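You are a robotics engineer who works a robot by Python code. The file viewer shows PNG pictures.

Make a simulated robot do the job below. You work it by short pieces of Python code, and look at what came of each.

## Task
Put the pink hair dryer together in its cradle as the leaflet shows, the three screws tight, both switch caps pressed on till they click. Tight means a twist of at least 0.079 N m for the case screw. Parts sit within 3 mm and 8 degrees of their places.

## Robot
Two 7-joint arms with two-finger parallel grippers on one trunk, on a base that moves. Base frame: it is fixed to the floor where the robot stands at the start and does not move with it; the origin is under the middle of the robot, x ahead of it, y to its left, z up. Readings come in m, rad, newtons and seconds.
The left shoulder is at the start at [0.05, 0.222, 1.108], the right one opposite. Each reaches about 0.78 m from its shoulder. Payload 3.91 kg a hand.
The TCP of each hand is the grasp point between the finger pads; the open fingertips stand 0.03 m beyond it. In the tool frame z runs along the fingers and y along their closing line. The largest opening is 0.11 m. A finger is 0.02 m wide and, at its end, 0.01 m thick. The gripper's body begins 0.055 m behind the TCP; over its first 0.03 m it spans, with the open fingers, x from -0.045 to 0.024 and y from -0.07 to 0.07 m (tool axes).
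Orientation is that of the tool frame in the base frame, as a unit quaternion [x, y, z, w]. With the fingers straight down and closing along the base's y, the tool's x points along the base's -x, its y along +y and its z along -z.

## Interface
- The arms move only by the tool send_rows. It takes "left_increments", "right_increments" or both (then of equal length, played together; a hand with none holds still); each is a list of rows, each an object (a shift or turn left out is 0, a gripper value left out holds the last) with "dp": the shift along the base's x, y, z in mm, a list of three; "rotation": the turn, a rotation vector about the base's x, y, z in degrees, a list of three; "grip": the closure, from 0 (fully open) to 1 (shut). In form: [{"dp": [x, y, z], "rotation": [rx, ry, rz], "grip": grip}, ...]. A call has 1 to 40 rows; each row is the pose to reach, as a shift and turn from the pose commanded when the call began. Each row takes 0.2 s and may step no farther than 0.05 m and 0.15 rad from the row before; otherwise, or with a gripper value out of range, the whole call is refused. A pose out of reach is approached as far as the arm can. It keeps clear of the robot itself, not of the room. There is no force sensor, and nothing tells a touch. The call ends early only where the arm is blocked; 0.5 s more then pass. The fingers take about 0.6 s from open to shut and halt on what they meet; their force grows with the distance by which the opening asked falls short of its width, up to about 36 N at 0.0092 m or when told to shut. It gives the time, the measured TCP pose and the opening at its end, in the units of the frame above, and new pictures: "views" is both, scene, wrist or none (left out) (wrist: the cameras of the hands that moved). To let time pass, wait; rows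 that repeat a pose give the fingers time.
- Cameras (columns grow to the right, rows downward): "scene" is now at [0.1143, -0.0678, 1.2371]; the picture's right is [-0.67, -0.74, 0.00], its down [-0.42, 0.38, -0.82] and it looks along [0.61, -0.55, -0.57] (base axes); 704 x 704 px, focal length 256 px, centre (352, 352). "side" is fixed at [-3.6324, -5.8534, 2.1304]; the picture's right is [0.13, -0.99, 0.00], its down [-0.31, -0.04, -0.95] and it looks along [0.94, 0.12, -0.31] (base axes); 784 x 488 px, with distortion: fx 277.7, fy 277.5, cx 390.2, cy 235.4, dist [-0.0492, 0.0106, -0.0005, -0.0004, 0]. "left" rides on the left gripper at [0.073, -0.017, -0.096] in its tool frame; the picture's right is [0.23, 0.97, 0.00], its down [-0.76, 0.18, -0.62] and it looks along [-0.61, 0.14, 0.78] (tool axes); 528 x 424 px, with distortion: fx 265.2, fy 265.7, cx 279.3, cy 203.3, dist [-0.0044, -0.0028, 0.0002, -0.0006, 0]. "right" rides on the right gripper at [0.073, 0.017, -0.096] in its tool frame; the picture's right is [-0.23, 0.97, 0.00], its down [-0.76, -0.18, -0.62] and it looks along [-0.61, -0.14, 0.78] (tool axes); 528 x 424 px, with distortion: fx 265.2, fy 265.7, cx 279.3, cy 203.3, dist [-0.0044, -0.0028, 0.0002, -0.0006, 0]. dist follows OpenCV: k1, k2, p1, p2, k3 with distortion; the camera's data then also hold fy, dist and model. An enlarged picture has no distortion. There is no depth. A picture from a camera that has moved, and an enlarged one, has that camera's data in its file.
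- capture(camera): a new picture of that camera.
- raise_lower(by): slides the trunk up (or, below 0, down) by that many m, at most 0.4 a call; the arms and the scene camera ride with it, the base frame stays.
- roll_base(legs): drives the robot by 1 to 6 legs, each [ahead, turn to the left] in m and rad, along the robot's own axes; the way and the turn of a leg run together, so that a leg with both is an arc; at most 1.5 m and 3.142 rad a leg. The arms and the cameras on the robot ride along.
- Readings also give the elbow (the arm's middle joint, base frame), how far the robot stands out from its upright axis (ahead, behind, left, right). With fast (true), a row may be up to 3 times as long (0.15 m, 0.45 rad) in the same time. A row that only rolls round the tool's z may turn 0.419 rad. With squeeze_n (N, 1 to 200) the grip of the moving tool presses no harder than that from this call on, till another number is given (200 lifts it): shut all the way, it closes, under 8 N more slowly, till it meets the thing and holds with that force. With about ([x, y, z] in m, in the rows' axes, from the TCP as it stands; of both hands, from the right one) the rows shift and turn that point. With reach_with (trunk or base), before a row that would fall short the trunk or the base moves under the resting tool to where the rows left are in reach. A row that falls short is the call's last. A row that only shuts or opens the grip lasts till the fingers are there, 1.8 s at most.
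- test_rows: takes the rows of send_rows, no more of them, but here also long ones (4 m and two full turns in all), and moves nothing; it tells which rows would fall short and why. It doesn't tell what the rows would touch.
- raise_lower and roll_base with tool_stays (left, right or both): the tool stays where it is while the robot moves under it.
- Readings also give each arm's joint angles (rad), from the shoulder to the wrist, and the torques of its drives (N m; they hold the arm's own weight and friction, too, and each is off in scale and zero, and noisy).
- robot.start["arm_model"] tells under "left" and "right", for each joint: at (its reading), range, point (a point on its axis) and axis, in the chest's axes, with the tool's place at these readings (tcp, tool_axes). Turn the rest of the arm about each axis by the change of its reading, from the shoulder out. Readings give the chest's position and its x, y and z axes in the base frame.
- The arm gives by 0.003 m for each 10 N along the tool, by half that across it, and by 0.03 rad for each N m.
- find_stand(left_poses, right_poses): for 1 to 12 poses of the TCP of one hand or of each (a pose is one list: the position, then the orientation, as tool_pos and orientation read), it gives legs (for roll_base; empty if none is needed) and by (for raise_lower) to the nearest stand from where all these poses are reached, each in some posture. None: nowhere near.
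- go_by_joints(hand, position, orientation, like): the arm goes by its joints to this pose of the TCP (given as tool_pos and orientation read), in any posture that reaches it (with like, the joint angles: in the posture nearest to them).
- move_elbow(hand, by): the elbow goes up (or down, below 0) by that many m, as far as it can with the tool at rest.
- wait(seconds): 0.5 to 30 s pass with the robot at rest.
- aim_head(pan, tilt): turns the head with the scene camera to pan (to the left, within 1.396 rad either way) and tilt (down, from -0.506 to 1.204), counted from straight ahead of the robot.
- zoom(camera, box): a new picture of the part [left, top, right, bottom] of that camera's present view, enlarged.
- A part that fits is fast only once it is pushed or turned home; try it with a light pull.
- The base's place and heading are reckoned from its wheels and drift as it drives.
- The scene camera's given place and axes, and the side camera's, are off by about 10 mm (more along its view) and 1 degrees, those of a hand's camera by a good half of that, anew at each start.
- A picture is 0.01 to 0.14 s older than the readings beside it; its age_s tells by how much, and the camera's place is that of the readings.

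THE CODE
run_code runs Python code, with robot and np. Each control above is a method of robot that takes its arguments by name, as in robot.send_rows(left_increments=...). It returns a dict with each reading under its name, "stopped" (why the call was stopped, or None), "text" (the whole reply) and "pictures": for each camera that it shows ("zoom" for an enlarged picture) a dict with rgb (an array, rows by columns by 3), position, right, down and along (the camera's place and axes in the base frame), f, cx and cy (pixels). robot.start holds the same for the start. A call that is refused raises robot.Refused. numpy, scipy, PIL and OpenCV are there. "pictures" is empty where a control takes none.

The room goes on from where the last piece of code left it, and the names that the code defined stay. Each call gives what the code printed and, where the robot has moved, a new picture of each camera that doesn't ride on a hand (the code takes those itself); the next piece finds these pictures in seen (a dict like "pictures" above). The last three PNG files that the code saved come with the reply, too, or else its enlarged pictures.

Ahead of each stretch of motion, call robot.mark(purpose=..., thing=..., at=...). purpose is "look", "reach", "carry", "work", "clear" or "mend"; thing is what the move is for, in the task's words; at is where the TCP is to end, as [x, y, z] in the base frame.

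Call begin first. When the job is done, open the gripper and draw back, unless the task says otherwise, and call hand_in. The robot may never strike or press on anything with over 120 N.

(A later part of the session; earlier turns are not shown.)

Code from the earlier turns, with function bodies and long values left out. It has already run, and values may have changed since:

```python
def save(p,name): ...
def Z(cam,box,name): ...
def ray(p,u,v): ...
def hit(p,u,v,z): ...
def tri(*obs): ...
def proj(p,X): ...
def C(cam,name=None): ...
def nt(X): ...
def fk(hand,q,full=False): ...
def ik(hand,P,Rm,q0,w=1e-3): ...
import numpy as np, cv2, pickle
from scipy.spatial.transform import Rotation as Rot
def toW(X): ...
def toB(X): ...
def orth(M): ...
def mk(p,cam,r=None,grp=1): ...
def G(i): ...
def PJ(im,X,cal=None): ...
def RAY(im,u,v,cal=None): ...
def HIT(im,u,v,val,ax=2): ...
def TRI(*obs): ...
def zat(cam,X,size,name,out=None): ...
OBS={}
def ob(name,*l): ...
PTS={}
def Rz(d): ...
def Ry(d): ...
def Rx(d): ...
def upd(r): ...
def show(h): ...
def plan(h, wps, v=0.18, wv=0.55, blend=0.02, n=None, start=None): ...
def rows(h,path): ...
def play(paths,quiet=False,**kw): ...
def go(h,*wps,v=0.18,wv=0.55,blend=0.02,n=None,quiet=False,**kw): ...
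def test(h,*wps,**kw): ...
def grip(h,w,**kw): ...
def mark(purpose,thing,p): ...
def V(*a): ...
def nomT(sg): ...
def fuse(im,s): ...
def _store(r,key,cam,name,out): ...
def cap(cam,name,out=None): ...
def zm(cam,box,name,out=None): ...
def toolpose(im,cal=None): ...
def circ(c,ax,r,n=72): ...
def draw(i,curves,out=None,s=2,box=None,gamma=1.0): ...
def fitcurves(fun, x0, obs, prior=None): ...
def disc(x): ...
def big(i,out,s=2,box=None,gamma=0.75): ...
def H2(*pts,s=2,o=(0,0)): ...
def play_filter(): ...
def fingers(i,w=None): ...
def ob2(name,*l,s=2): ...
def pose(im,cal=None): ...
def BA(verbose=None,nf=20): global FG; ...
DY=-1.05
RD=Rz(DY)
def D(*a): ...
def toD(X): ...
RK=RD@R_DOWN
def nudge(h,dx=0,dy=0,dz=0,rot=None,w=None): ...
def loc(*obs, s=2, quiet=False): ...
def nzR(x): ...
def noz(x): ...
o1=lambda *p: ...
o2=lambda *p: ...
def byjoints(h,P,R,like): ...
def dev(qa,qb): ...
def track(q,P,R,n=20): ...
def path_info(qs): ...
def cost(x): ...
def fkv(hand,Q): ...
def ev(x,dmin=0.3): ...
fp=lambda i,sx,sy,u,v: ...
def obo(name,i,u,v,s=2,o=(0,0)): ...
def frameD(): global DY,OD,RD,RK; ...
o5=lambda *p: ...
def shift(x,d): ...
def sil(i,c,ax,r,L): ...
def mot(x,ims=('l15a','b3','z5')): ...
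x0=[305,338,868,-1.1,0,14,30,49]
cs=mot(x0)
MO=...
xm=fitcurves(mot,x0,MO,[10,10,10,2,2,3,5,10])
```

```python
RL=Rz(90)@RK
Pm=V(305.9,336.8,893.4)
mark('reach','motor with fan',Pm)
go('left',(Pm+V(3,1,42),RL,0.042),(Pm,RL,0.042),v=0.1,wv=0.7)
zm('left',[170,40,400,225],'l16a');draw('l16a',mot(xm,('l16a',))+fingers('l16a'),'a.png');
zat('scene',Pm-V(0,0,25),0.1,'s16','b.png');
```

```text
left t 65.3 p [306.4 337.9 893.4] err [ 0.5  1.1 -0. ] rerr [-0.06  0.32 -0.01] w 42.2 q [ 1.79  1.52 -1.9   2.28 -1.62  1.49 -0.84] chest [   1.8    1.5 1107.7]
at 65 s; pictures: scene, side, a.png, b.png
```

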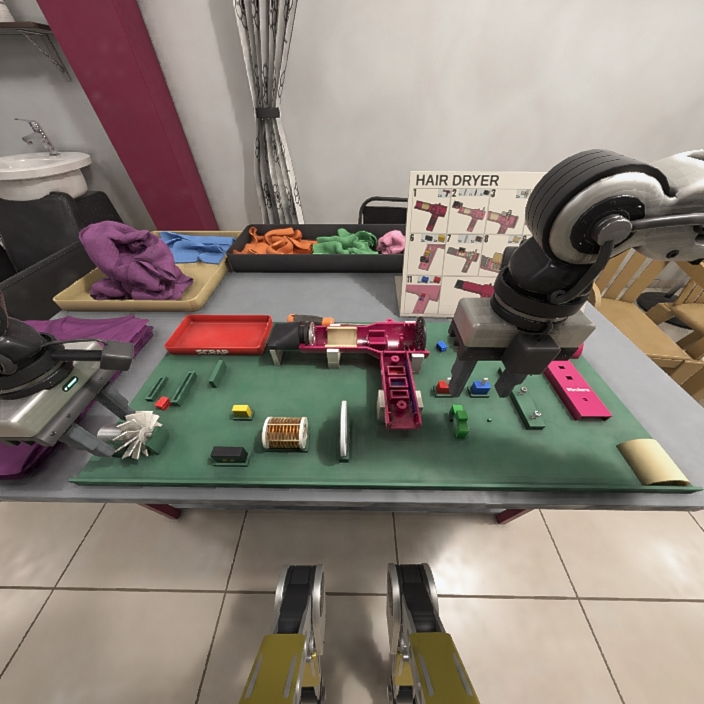

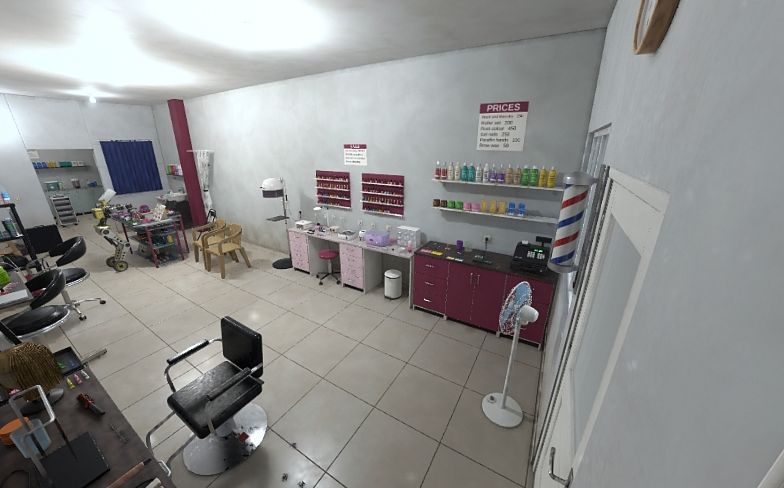

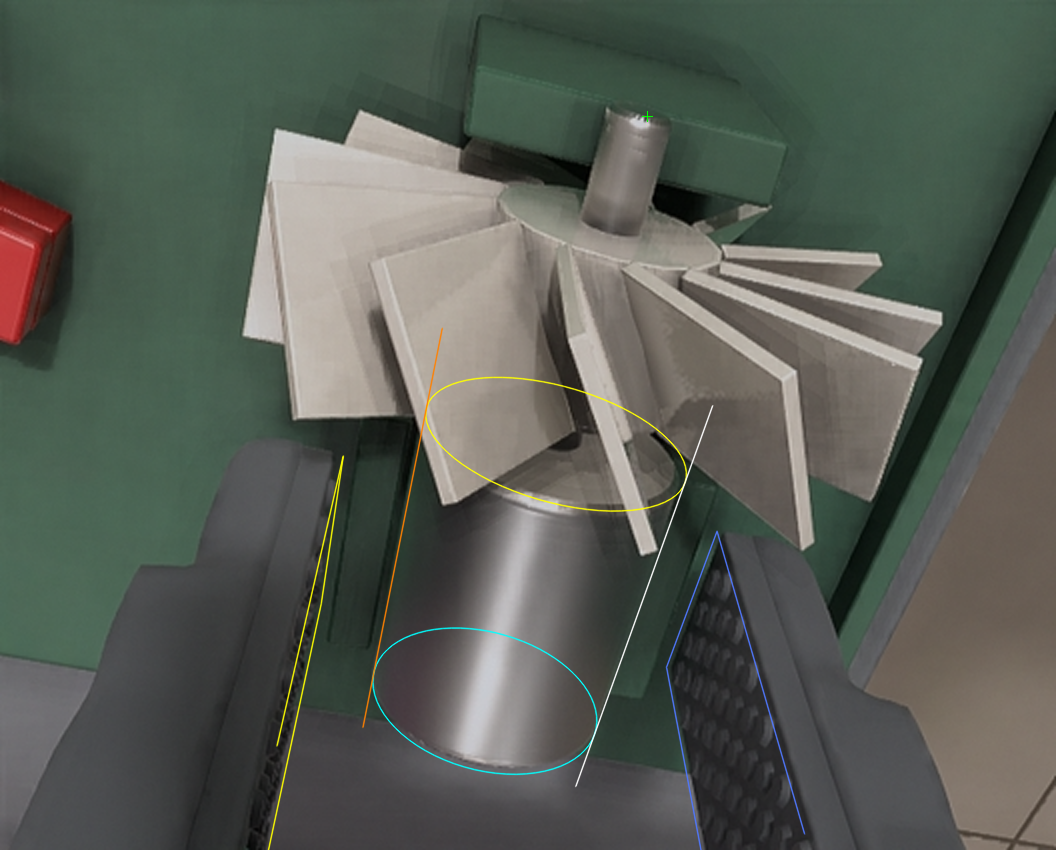

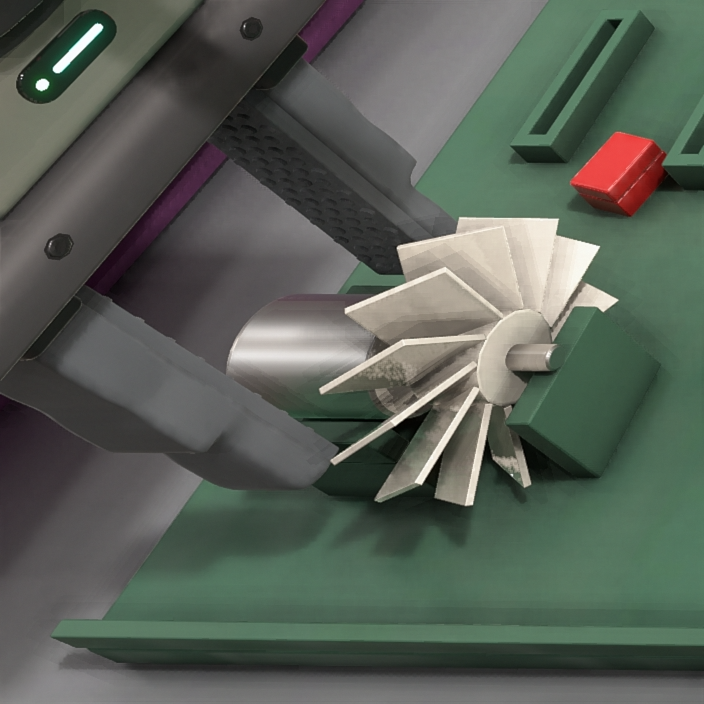

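```python
grip('left',0.0,squeeze_n=25)
zm('left',[170,40,400,225],'l17a');draw('l17a',mot(xm,('l17a',))+fingers('l17a'),'a.png');
```

```text
left t 66.3 p [306.6 338.1 893.2] err [ 0.7  1.3 -0.2] rerr [-0.06  0.32 -0.01] w 27.0 q [ 1.79  1.52 -1.9   2.27 -1.63  1.49 -0.84] chest [   1.8    1.5 1107.7]
at 66 s; pictures: scene, side, a.png
```

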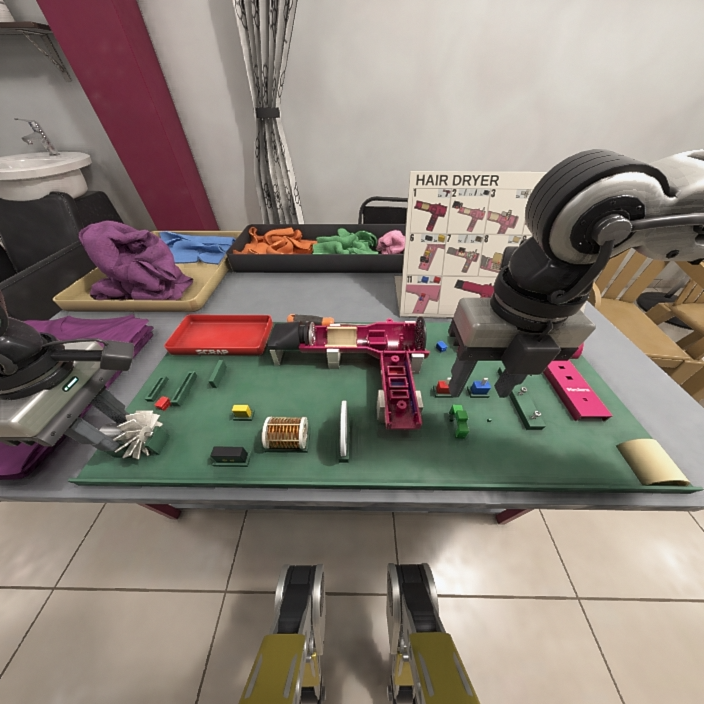

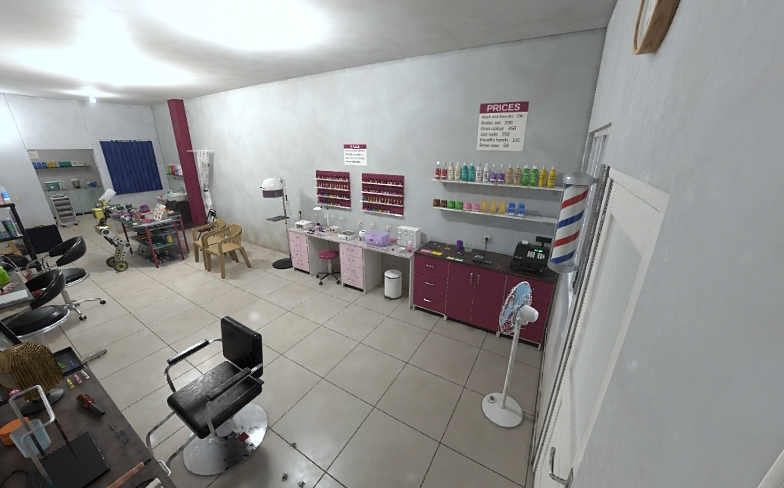

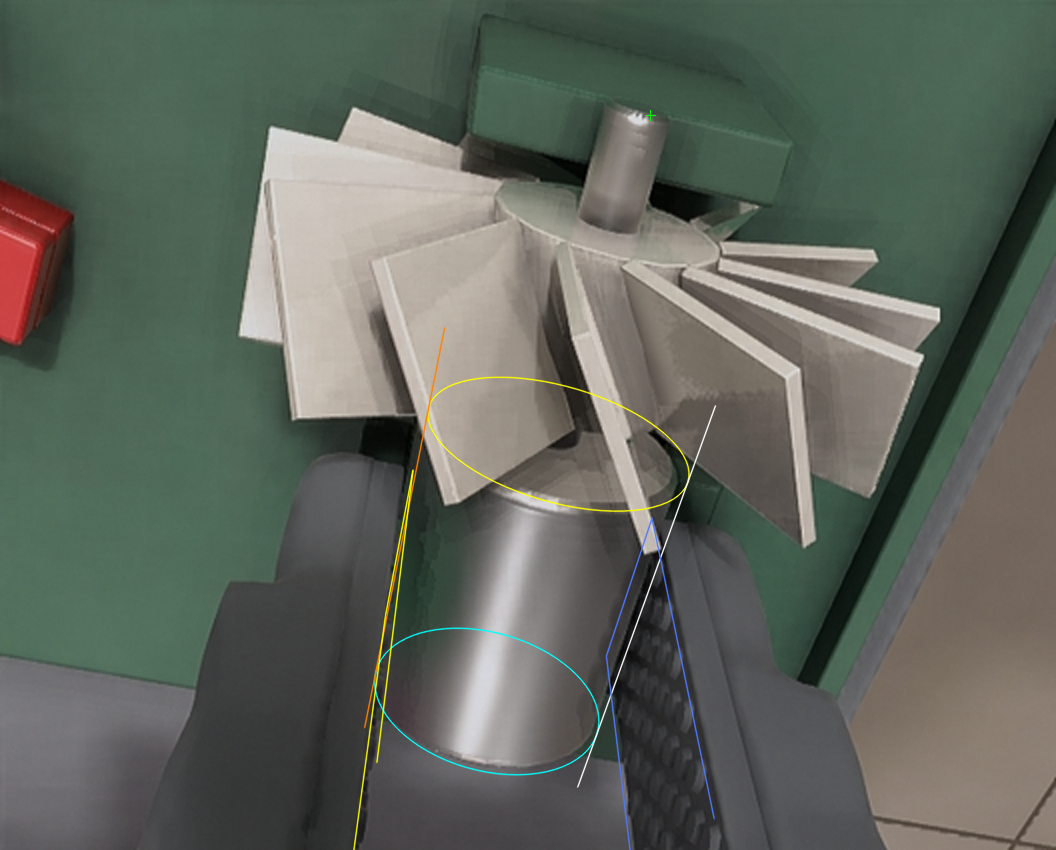

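```python
mark('carry','motor with fan',D(0,27.1,30.5))
go('left',Pm+V(0,0,60),V(370,230,990),D(0,50,105),D(0,27.1,95),D(0,27.1,66),v=0.18)
cap('left','L18');zm('left',[130,0,430,241],'l18a');big('l18a','a.png')
zat('scene',D(0,15,20),0.1,'s18');big('s18','b.png',s=2,box=[110,130,600,560],gamma=.7)
zm('left',[310,0,528,175],'l18b');big('l18b','c.png')
```

```text
left t 70.2 p [488.2 -41.3 950.1] err [-0.   1.5  1.9] rerr [ 0.03  0.25 -0.01] w 27.0 q [ 1.74  0.02 -1.73  1.16 -1.35  1.5  -0.47] chest [   1.8    1.6 1107.3]
at 70 s; pictures: scene, side, a.png, b.png, c.png
```

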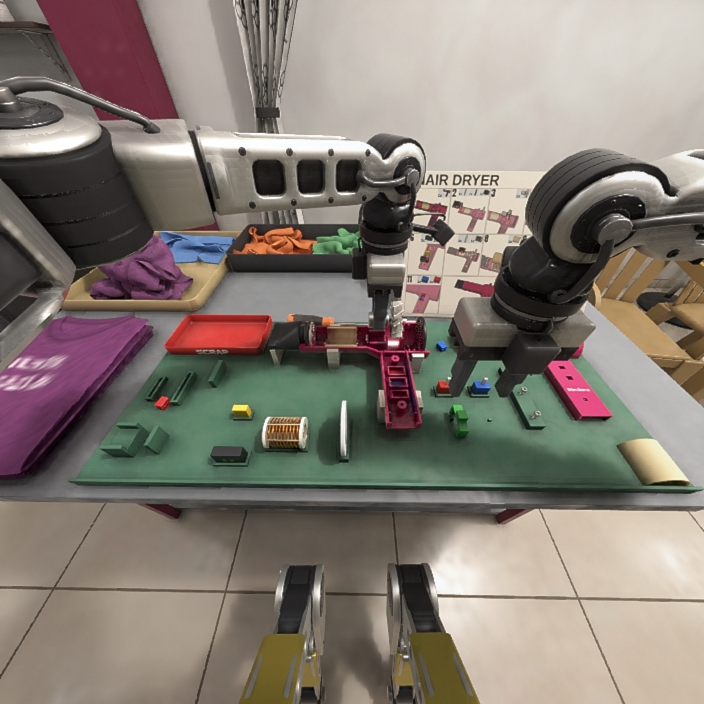

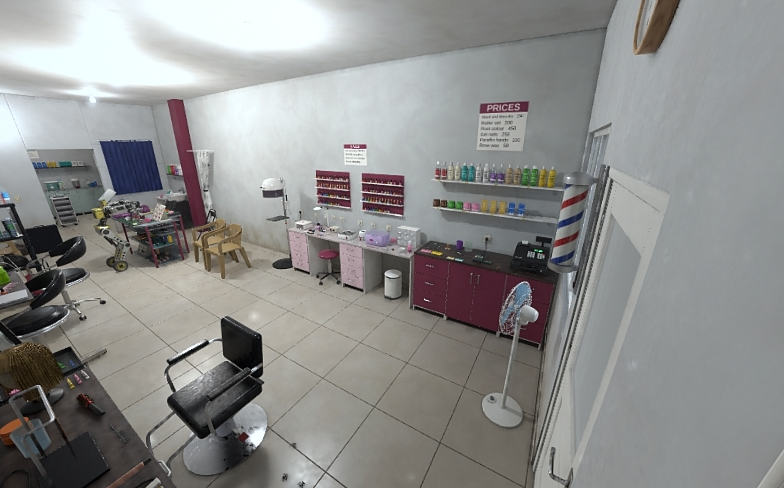

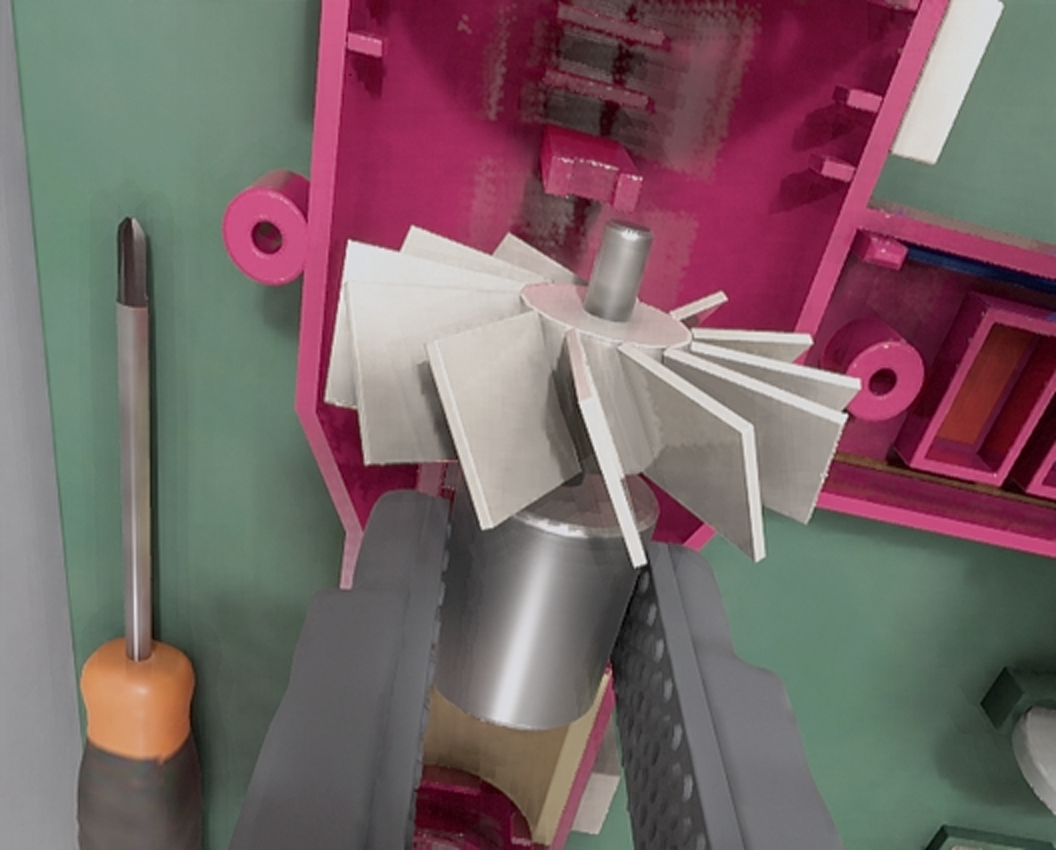

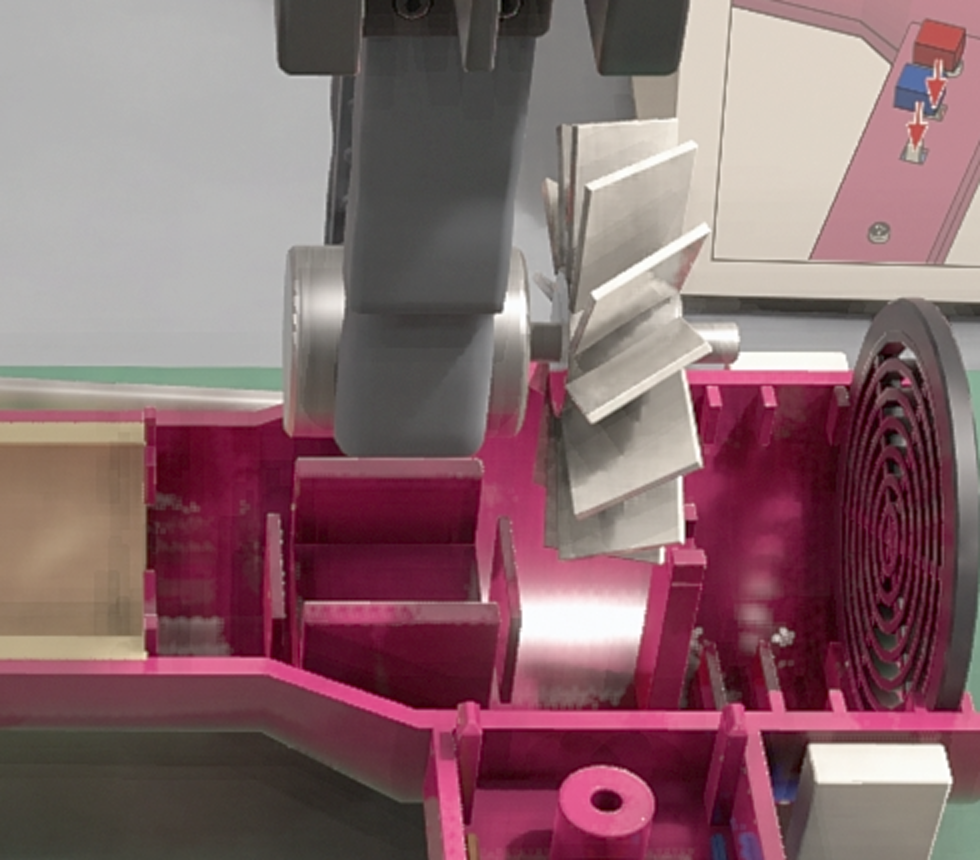

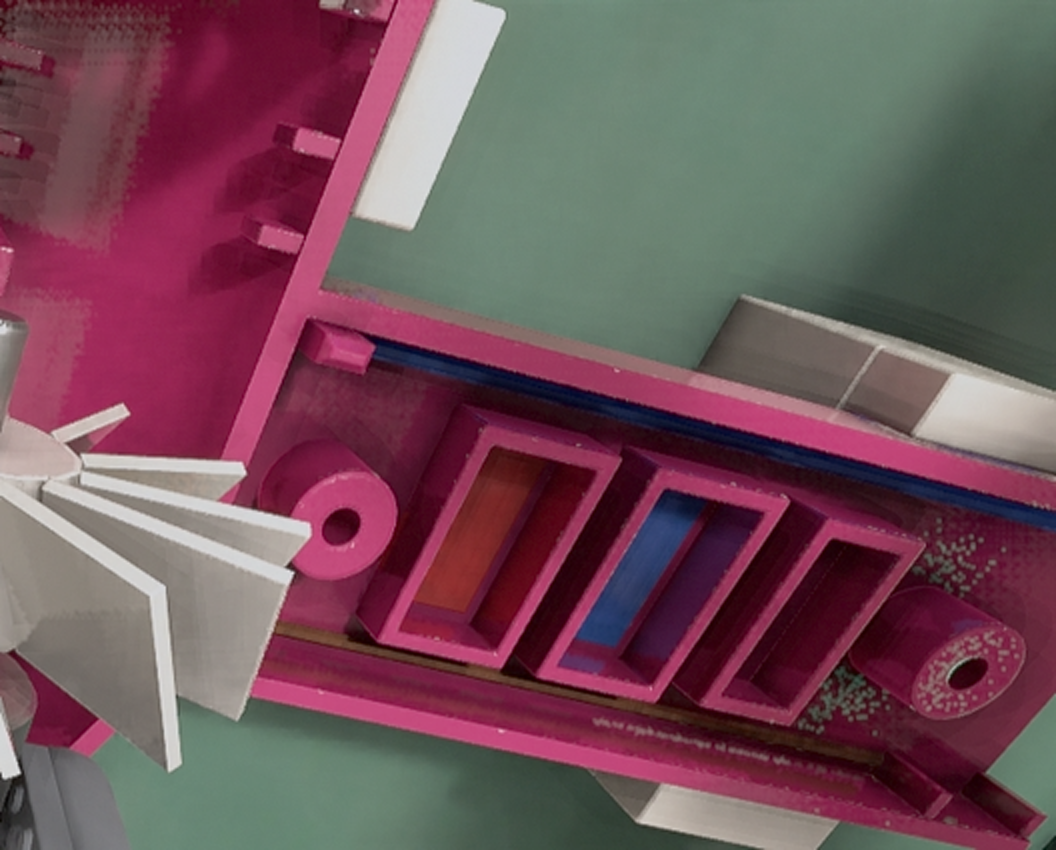

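```python
ob2('ear',('l18a',266,236));ob2('boss1',('l18a',883,381),('l18b',341,528));ob2('boss2',('l18b',966,674));ob2('kink_f2',('l18a',296,410));ob2('rpost_nl',('l18b',414,231));ob2('rpost_nr',('l18b',506,10))
for n,uv in dict(rp_fr=(485,425),rp_nr=(621,458),rp_nl=(501,668),rp_fl=(377,641),bp_fr=(660,468),bp_nr=(791,498),bp_nl=(657,702),bp_fl=(537,676),yp_fr=(829,519),yp_nr=(925,543),yp_nl=(793,725),yp_fl=(703,706)).items():
    ob2(n,('l18b',*uv));OBS[n].pop('l2c')
for n,u,v in (('boss1',607,799),('ms_nl',301,621),('ms_nr',497,621),('ms_fl',297,459),('ms_fr',481,460),('rpost_nr',951,781),('rpost_nl',815,781)): obo(n,'s18',u,v,o=(110,130))
BA(['ms_']);frameD()
for n in PTS:
    if n[:3] in('rp_','bp_','yp_','he_','ms_') or n.startswith('boss'): print(n,toD(PTS[n]).round(1))
p,R=toolpose('l18a');print('tool',toD(p),np.degrees(Rot.from_matrix(R@RL.T).as_rotvec()))
f=lambda x:mot(x,('l18a','s18'))
x0=np.r_[(p+R@V(0,0,26.8))*1e3,DY,0,13.9,34.2,48.4]
cs=f(x0);print([PJ('l18a',c).round()*2 for c in cs[3:5]],[(PJ('s18',c).round()-[110,130])*2 for c in cs[5:7]])
xh=fitcurves(f,x0,[('l18a',0,H2((520,520),(590,535),(650,522))),('l18a',1,H2((450,705),(520,729),(580,717))),('l18a',2,H2((628,229))),('s18',2,o5((737,341))),('s18',1,o5((284,300),(283,400))),('s18',0,o5((529,300),(528,390))),('s18',5,o5((310,246))),('s18',6,o5((310,437)))],[3,3,3,1,2,.1,.3,.3]);print(xh,toD(V(*xh[:3])))
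ew=[np.array([D(-11.8,y,-5.8),D(11.8,y,-5.8)]) for y in (9.6,44.7)]
draw('s18',f(xh)[:3]+ew,'b.png',s=3,box=[200,200,520,500],gamma=.7);draw('l18a',f(xh)[:5],'a.png');
```

```text
scene [0.08 0.16 0.54] [-5.5  6.9 11.3] sd [0.08 0.08 0.05] [0.7 0.9 0.9]
left [-0.19 -0.3   0.5 ] [-0.8  0.5  6.5] sd [0.12 0.08 0.06] [0.2 0.5 0.8]
right [ 0.43 -0.19  0.01] [-2.2 -2.1 -7.7] sd [0.08 0.07 0.07] [0.4 0.6 0.8]
fg [ 9.5248  0.7856 29.9181] rms 0.65 {'right_25': [0.02, -0.03, 0.02, 0.1, -0.4, 0.1], 'scene_28': [-0.0, 0.0, -0.0, -0.0, -0.2, -0.2], 'left_28': [0.01, -0.01, 0.02, -0.1, 0.3, -0.5]}
ms_nr [469.7 -57.4 881.6] [0.3 0.3 0.9] {}
ms_nl [469.9 -27.6 881.9] [0.3 0.4 0.9] {'b1': 2.6}
ms_fl [507.5 -28.7 882. ] [0.3 0.3 0.9] {}
ms_fr [506.7 -58.1 882. ] [0.4 0.3 0.9] {}
rs_nr [ 388.5 -165.8  857.1] [0.3 0.3 1. ] {'lfA0': 5.1}
D [487.78 -70.01 882.06  -1.16] 0.96
boss1 [-56.1   0.1   0.2]
boss2 [-147.8    0.2   -0.5]
ms_nr [-18.3  12.3  -0.4]
ms_nl [-18.7  42.1  -0.2]
ms_fl [18.8 41.7 -0. ]
ms_fr [18.7 12.3 -0. ]
rp_fl [-69.6  14.5  -4.4]
rp_fr [-69.7 -13.9  -4.8]
rp_nr [-88.  -14.1  -4.3]
rp_nl [-88.2  14.3  -4.4]
bp_fl [-93.7  14.3  -4.4]
bp_fr [-93.4 -14.2  -4.4]
bp_nr [-112.   -14.3   -4.1]
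bp_nl [-112.2   14.2   -4.1]
yp_fl [-118.6   13.1   -3.8]
yp_fr [-118.8  -13.1   -4.6]
yp_nr [-133.   -13.1   -4.5]
yp_nl [-133.4   13.1   -4.3]
he_l [-178.3   24.3   -1.2]
he_r [-178.2  -23.5   -0.7]
tool [-1.2959 28.8878 67.2045] [0.0035 0.1562 0.084 ]
[array([[474., 396.],
       [416., 704.]]), array([[682., 454.],
       [580., 748.]])] [array([[580., 244.],
       [228., 242.]]), array([[574., 436.],
       [226., 434.]])]
res [ 1.8  0.9 -0.1 -1.1 -1.6 -0.1  0.1 -0.1 -1.  -0.8 -0.2 -0.9 -0.4 -0.6 -0.6 -0.3  0.2 -0.1 -0.3 -0.3 -0.6  0.  -1.1  0.7]
sd [0.21 0.12 0.21 0.31 0.41 0.09 0.24 0.18]
[487.5177 -41.2661 921.6651  -1.4751  -1.1218  13.901   33.8586  48.6088] [-0.8447 28.7359 39.6029]
at 70 s; pictures: b.png, a.png
```

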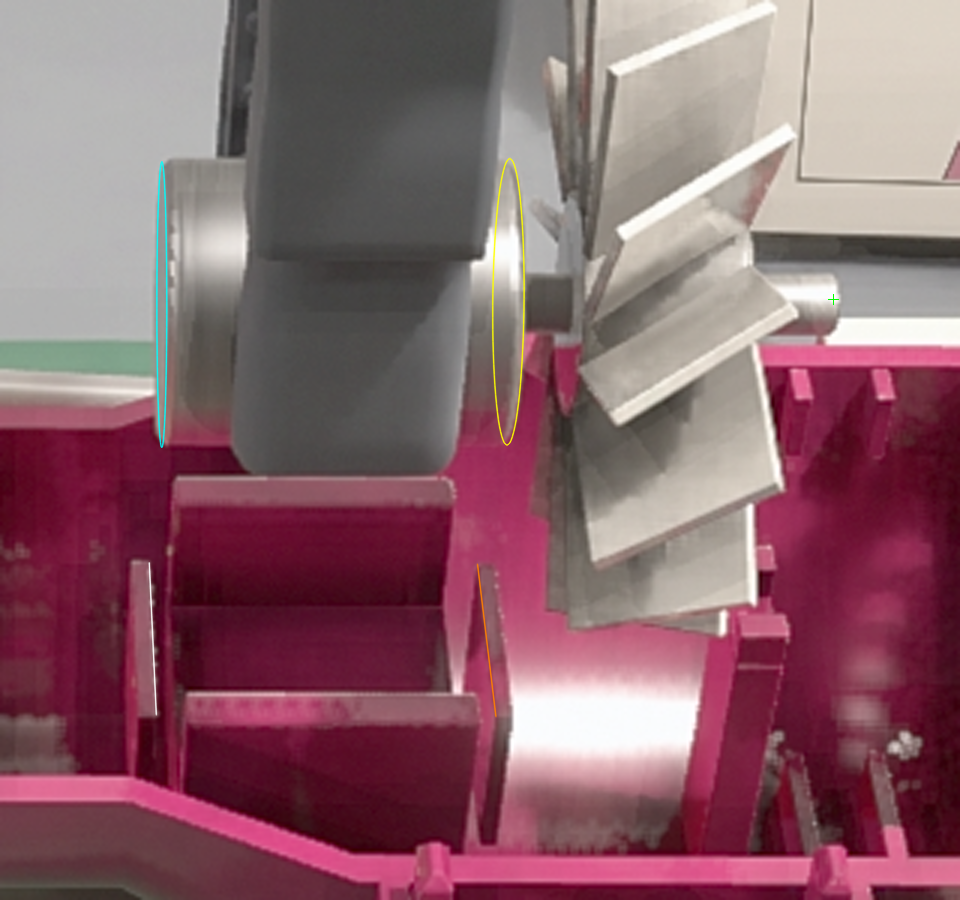

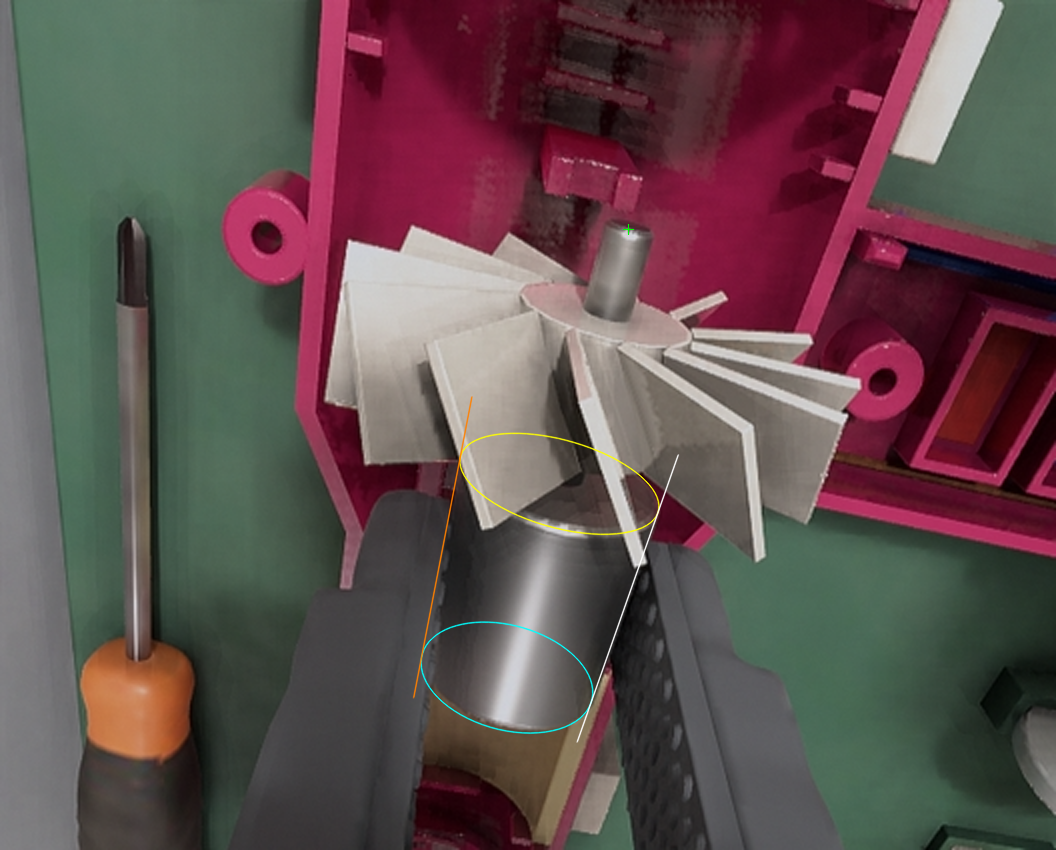

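```python
go('left',nudge('left',0.9,-2.0,-29,rot=RD@[1.0,0,0]),v=0.06)
x1=shift(xh,(.9,-1.55,-29));x1[4]=-0.1
zat('scene',D(0,15,20),0.1,'s19');draw('s19',mot(x1,())+ew,'b.png',s=3,box=[200,220,520,500],gamma=.7)
zm('left',[170,0,400,185],'l19a');draw('l19a',mot(x1,())+[PTS['ear']],'a.png');
```

```text
left t 71.7 p [488.  -44.5 919.5] err [-1.   0.3  0.3] rerr [ 0.14  0.07 -0.01] w 27.0 q [ 1.7  -0.01 -1.77  1.13 -1.38  1.47 -0.47] chest [   1.8    1.6 1107.3]
at 72 s; pictures: scene, side, b.png, a.png
```

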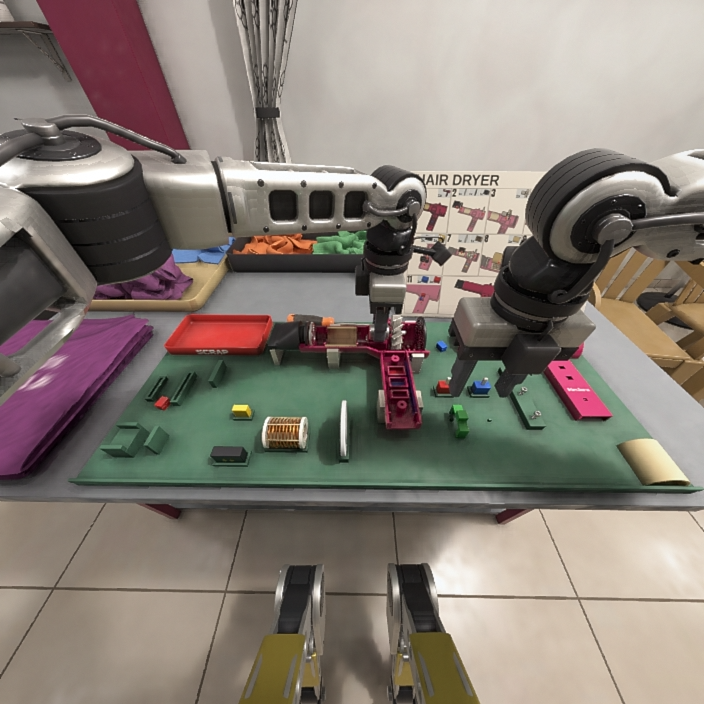

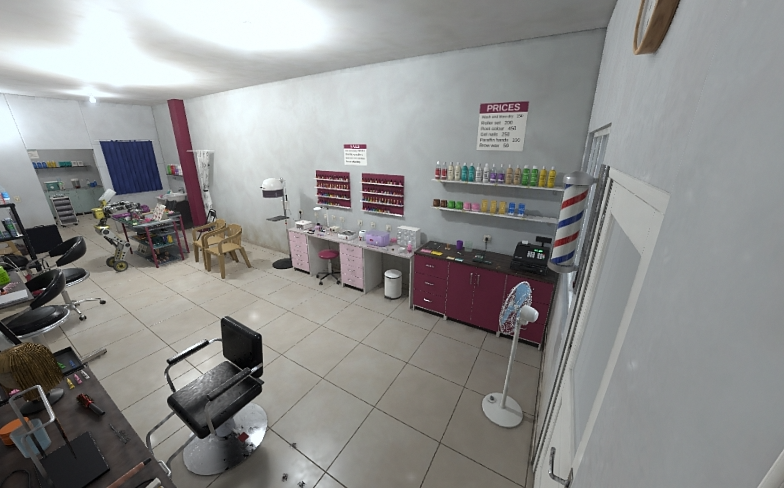

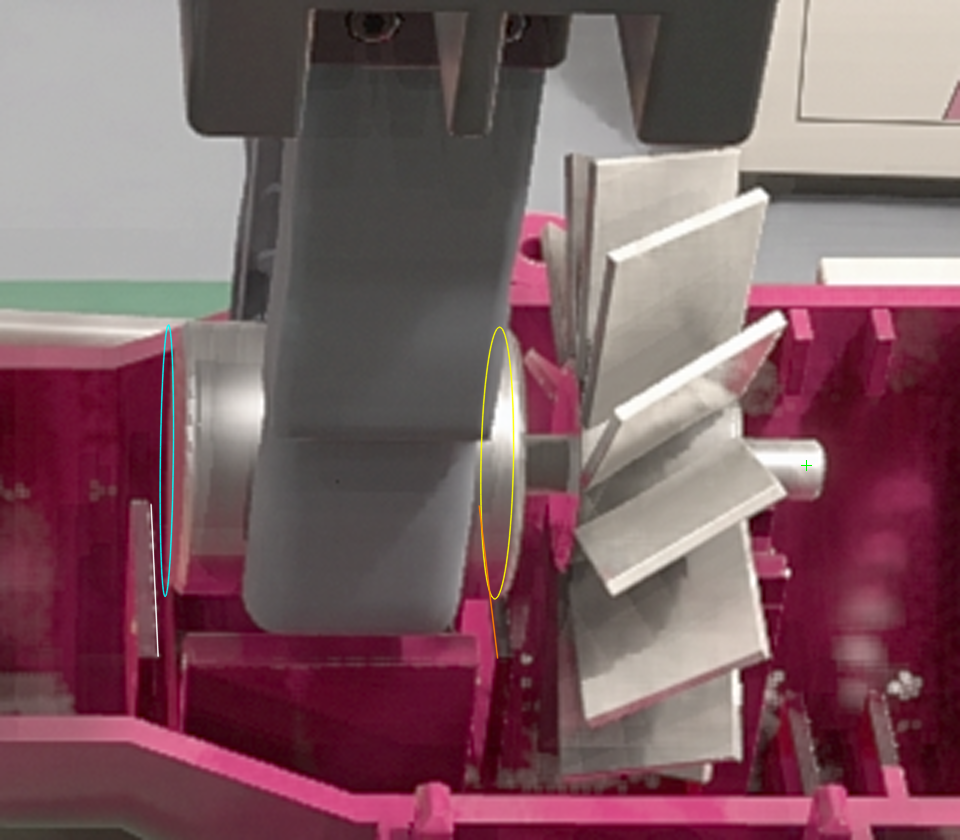

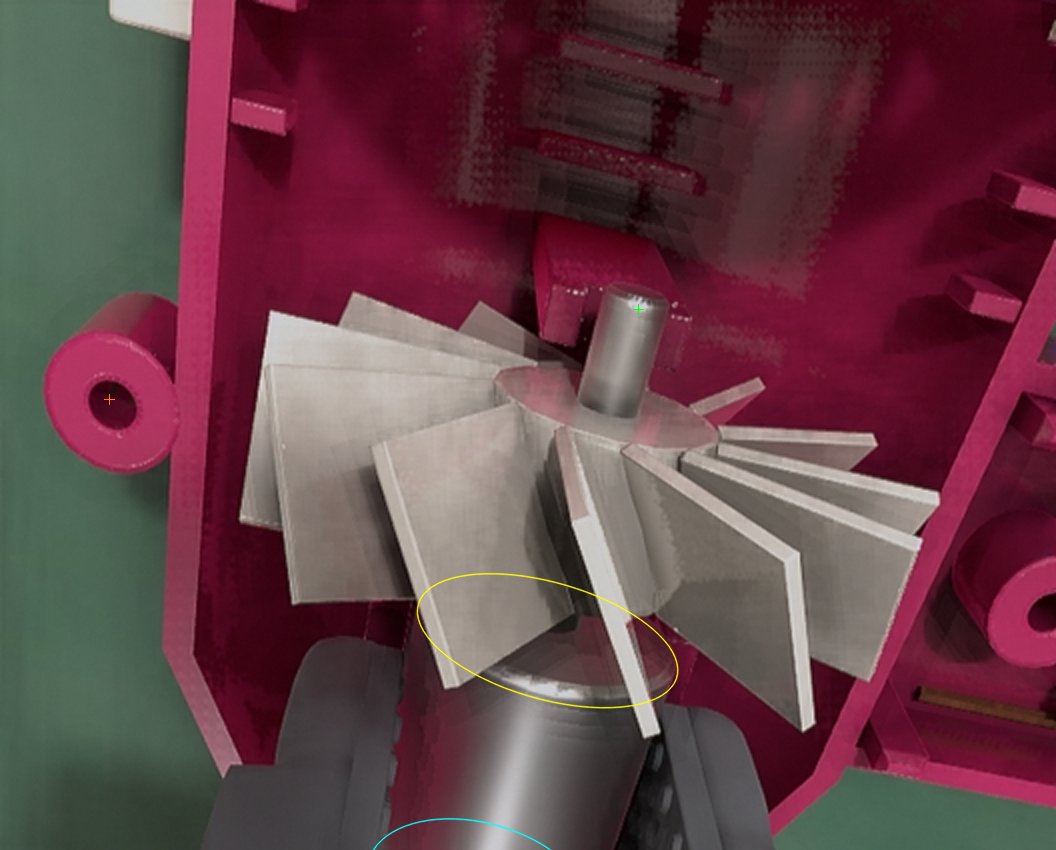

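```python
go('left',nudge('left',0.2,1.2,-1.8),v=0.02)
x1=shift(x1,(0,0,-1.8))
zat('scene',D(0,15,20),0.1,'s20');draw('s20',mot(x1,())+ew,'b.png',s=3,box=[200,220,520,500],gamma=.7);
```

```text
left t 72.5 p [489.2 -43.7 916.5] err [-0.1 -0.1 -0.9] rerr [0.02 0.3  0.06] w 27.0 q [ 1.69 -0.01 -1.77  1.13 -1.38  1.46 -0.47] chest [   1.9    1.5 1107.3]
at 73 s; pictures: scene, side, b.png
```

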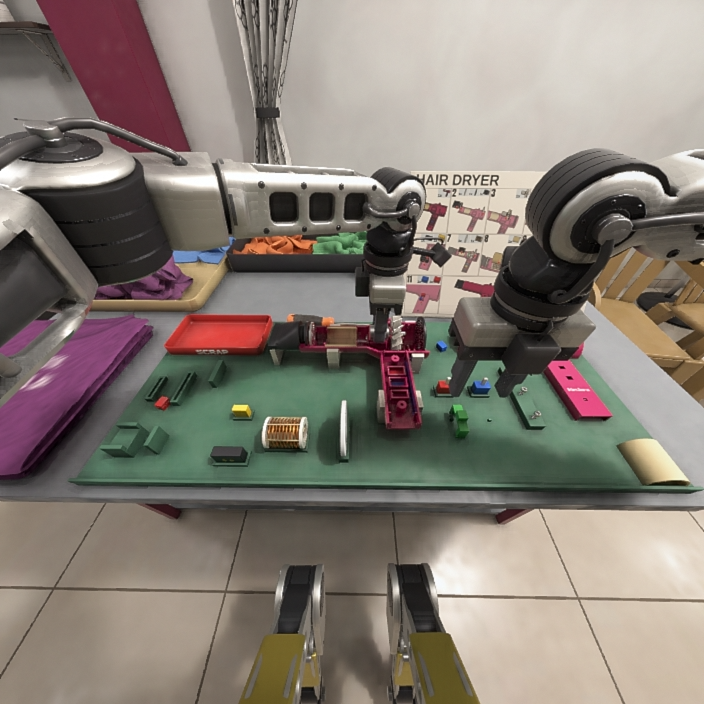

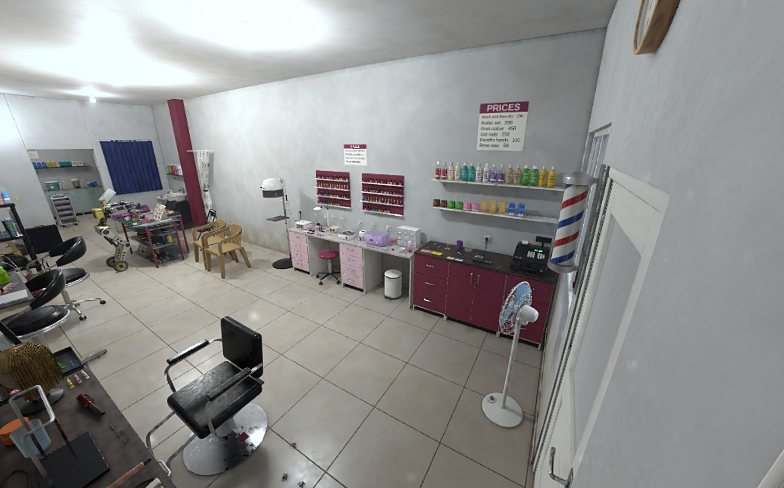

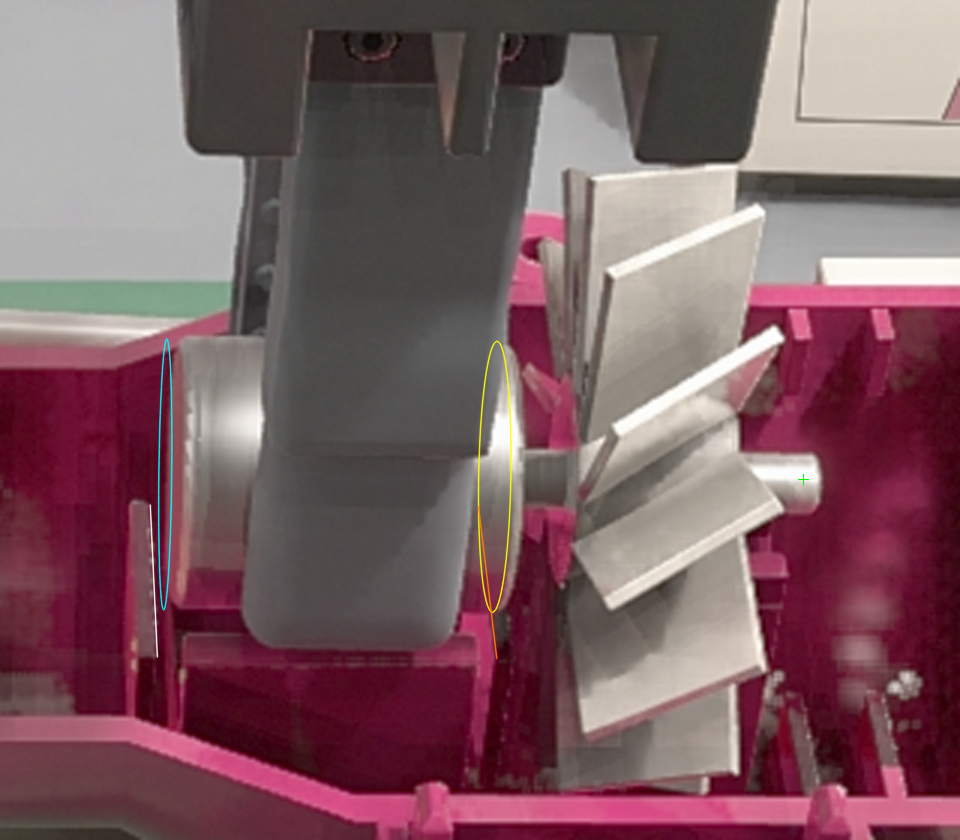

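```python
go('left',nudge('left',0,1.2,0),v=0.02)
zat('scene',D(0,15,20),0.1,'s21');draw('s21',mot(x1,())+ew,'b.png',s=3,box=[200,220,520,500],gamma=.7);
```

```text
left t 73.0 p [488.2 -41.6 917.5] err [-1.1  0.8  0.1] rerr [0.02 0.3  0.15] w 27.0 q [ 1.69 -0.   -1.77  1.13 -1.38  1.46 -0.48] chest [   1.8    1.6 1107.2]
at 73 s; pictures: scene, side, b.png
```

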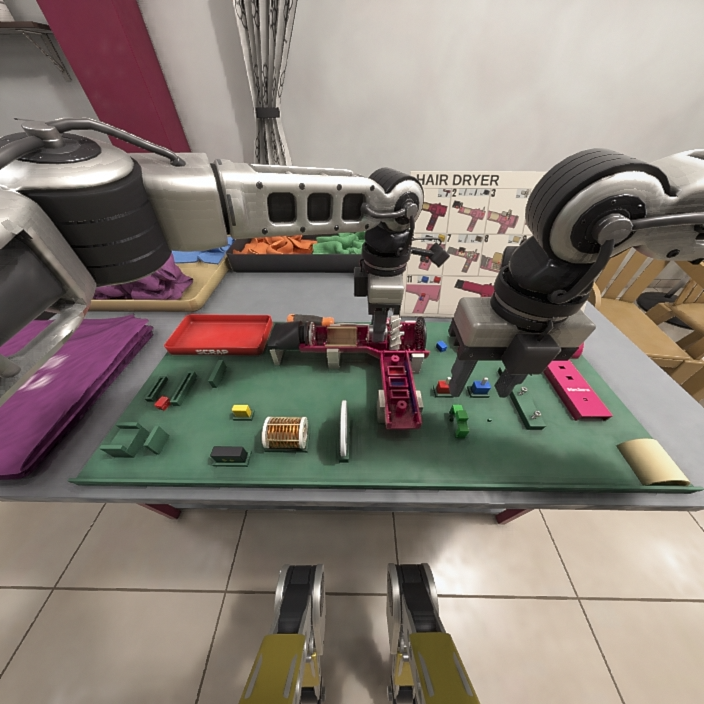

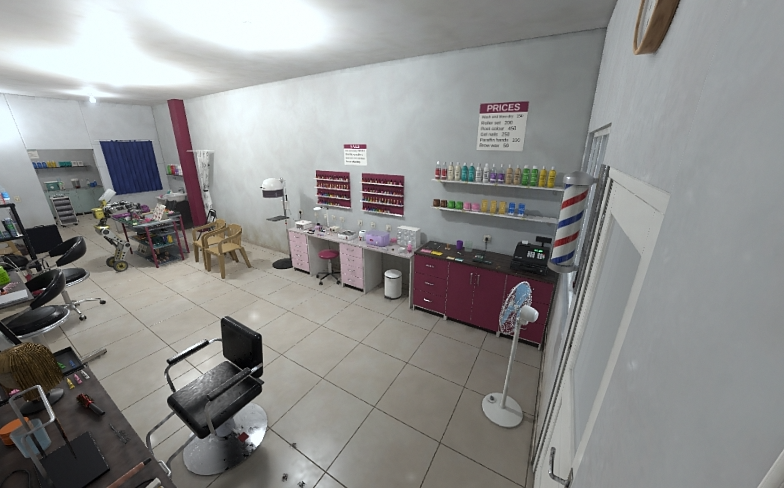

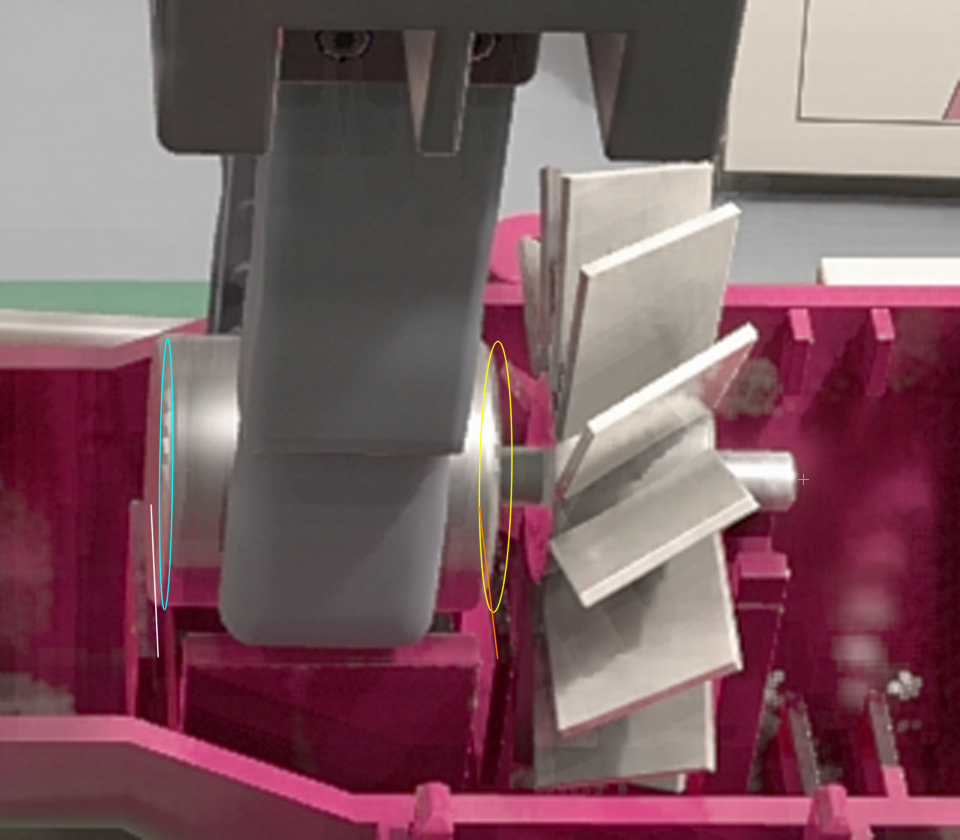

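```python
go('left',nudge('left',0,-1.0,0),nudge('left',0,-1.0,-6.3),v=0.006,blend=0)
x2=shift(x1,(0,0,-6.3))
zat('scene',D(0,15,20),0.1,'s22');draw('s22',mot(x2,())+ew,'b.png',s=3,box=[200,220,520,500],gamma=.7);
zm('left',[170,0,400,185],'l22a');draw('l22a',mot(x2,())+[PTS['ear']],'a.png');
```

```text
left t 74.9 p [489.4 -42.9 912.4] err [0.1 0.5 1.3] rerr [0.02 0.3  0.06] w 27.0 q [ 1.68 -0.01 -1.77  1.13 -1.39  1.45 -0.48] chest [   1.6    1.6 1107.3]
at 75 s; pictures: scene, side, b.png, a.png
```

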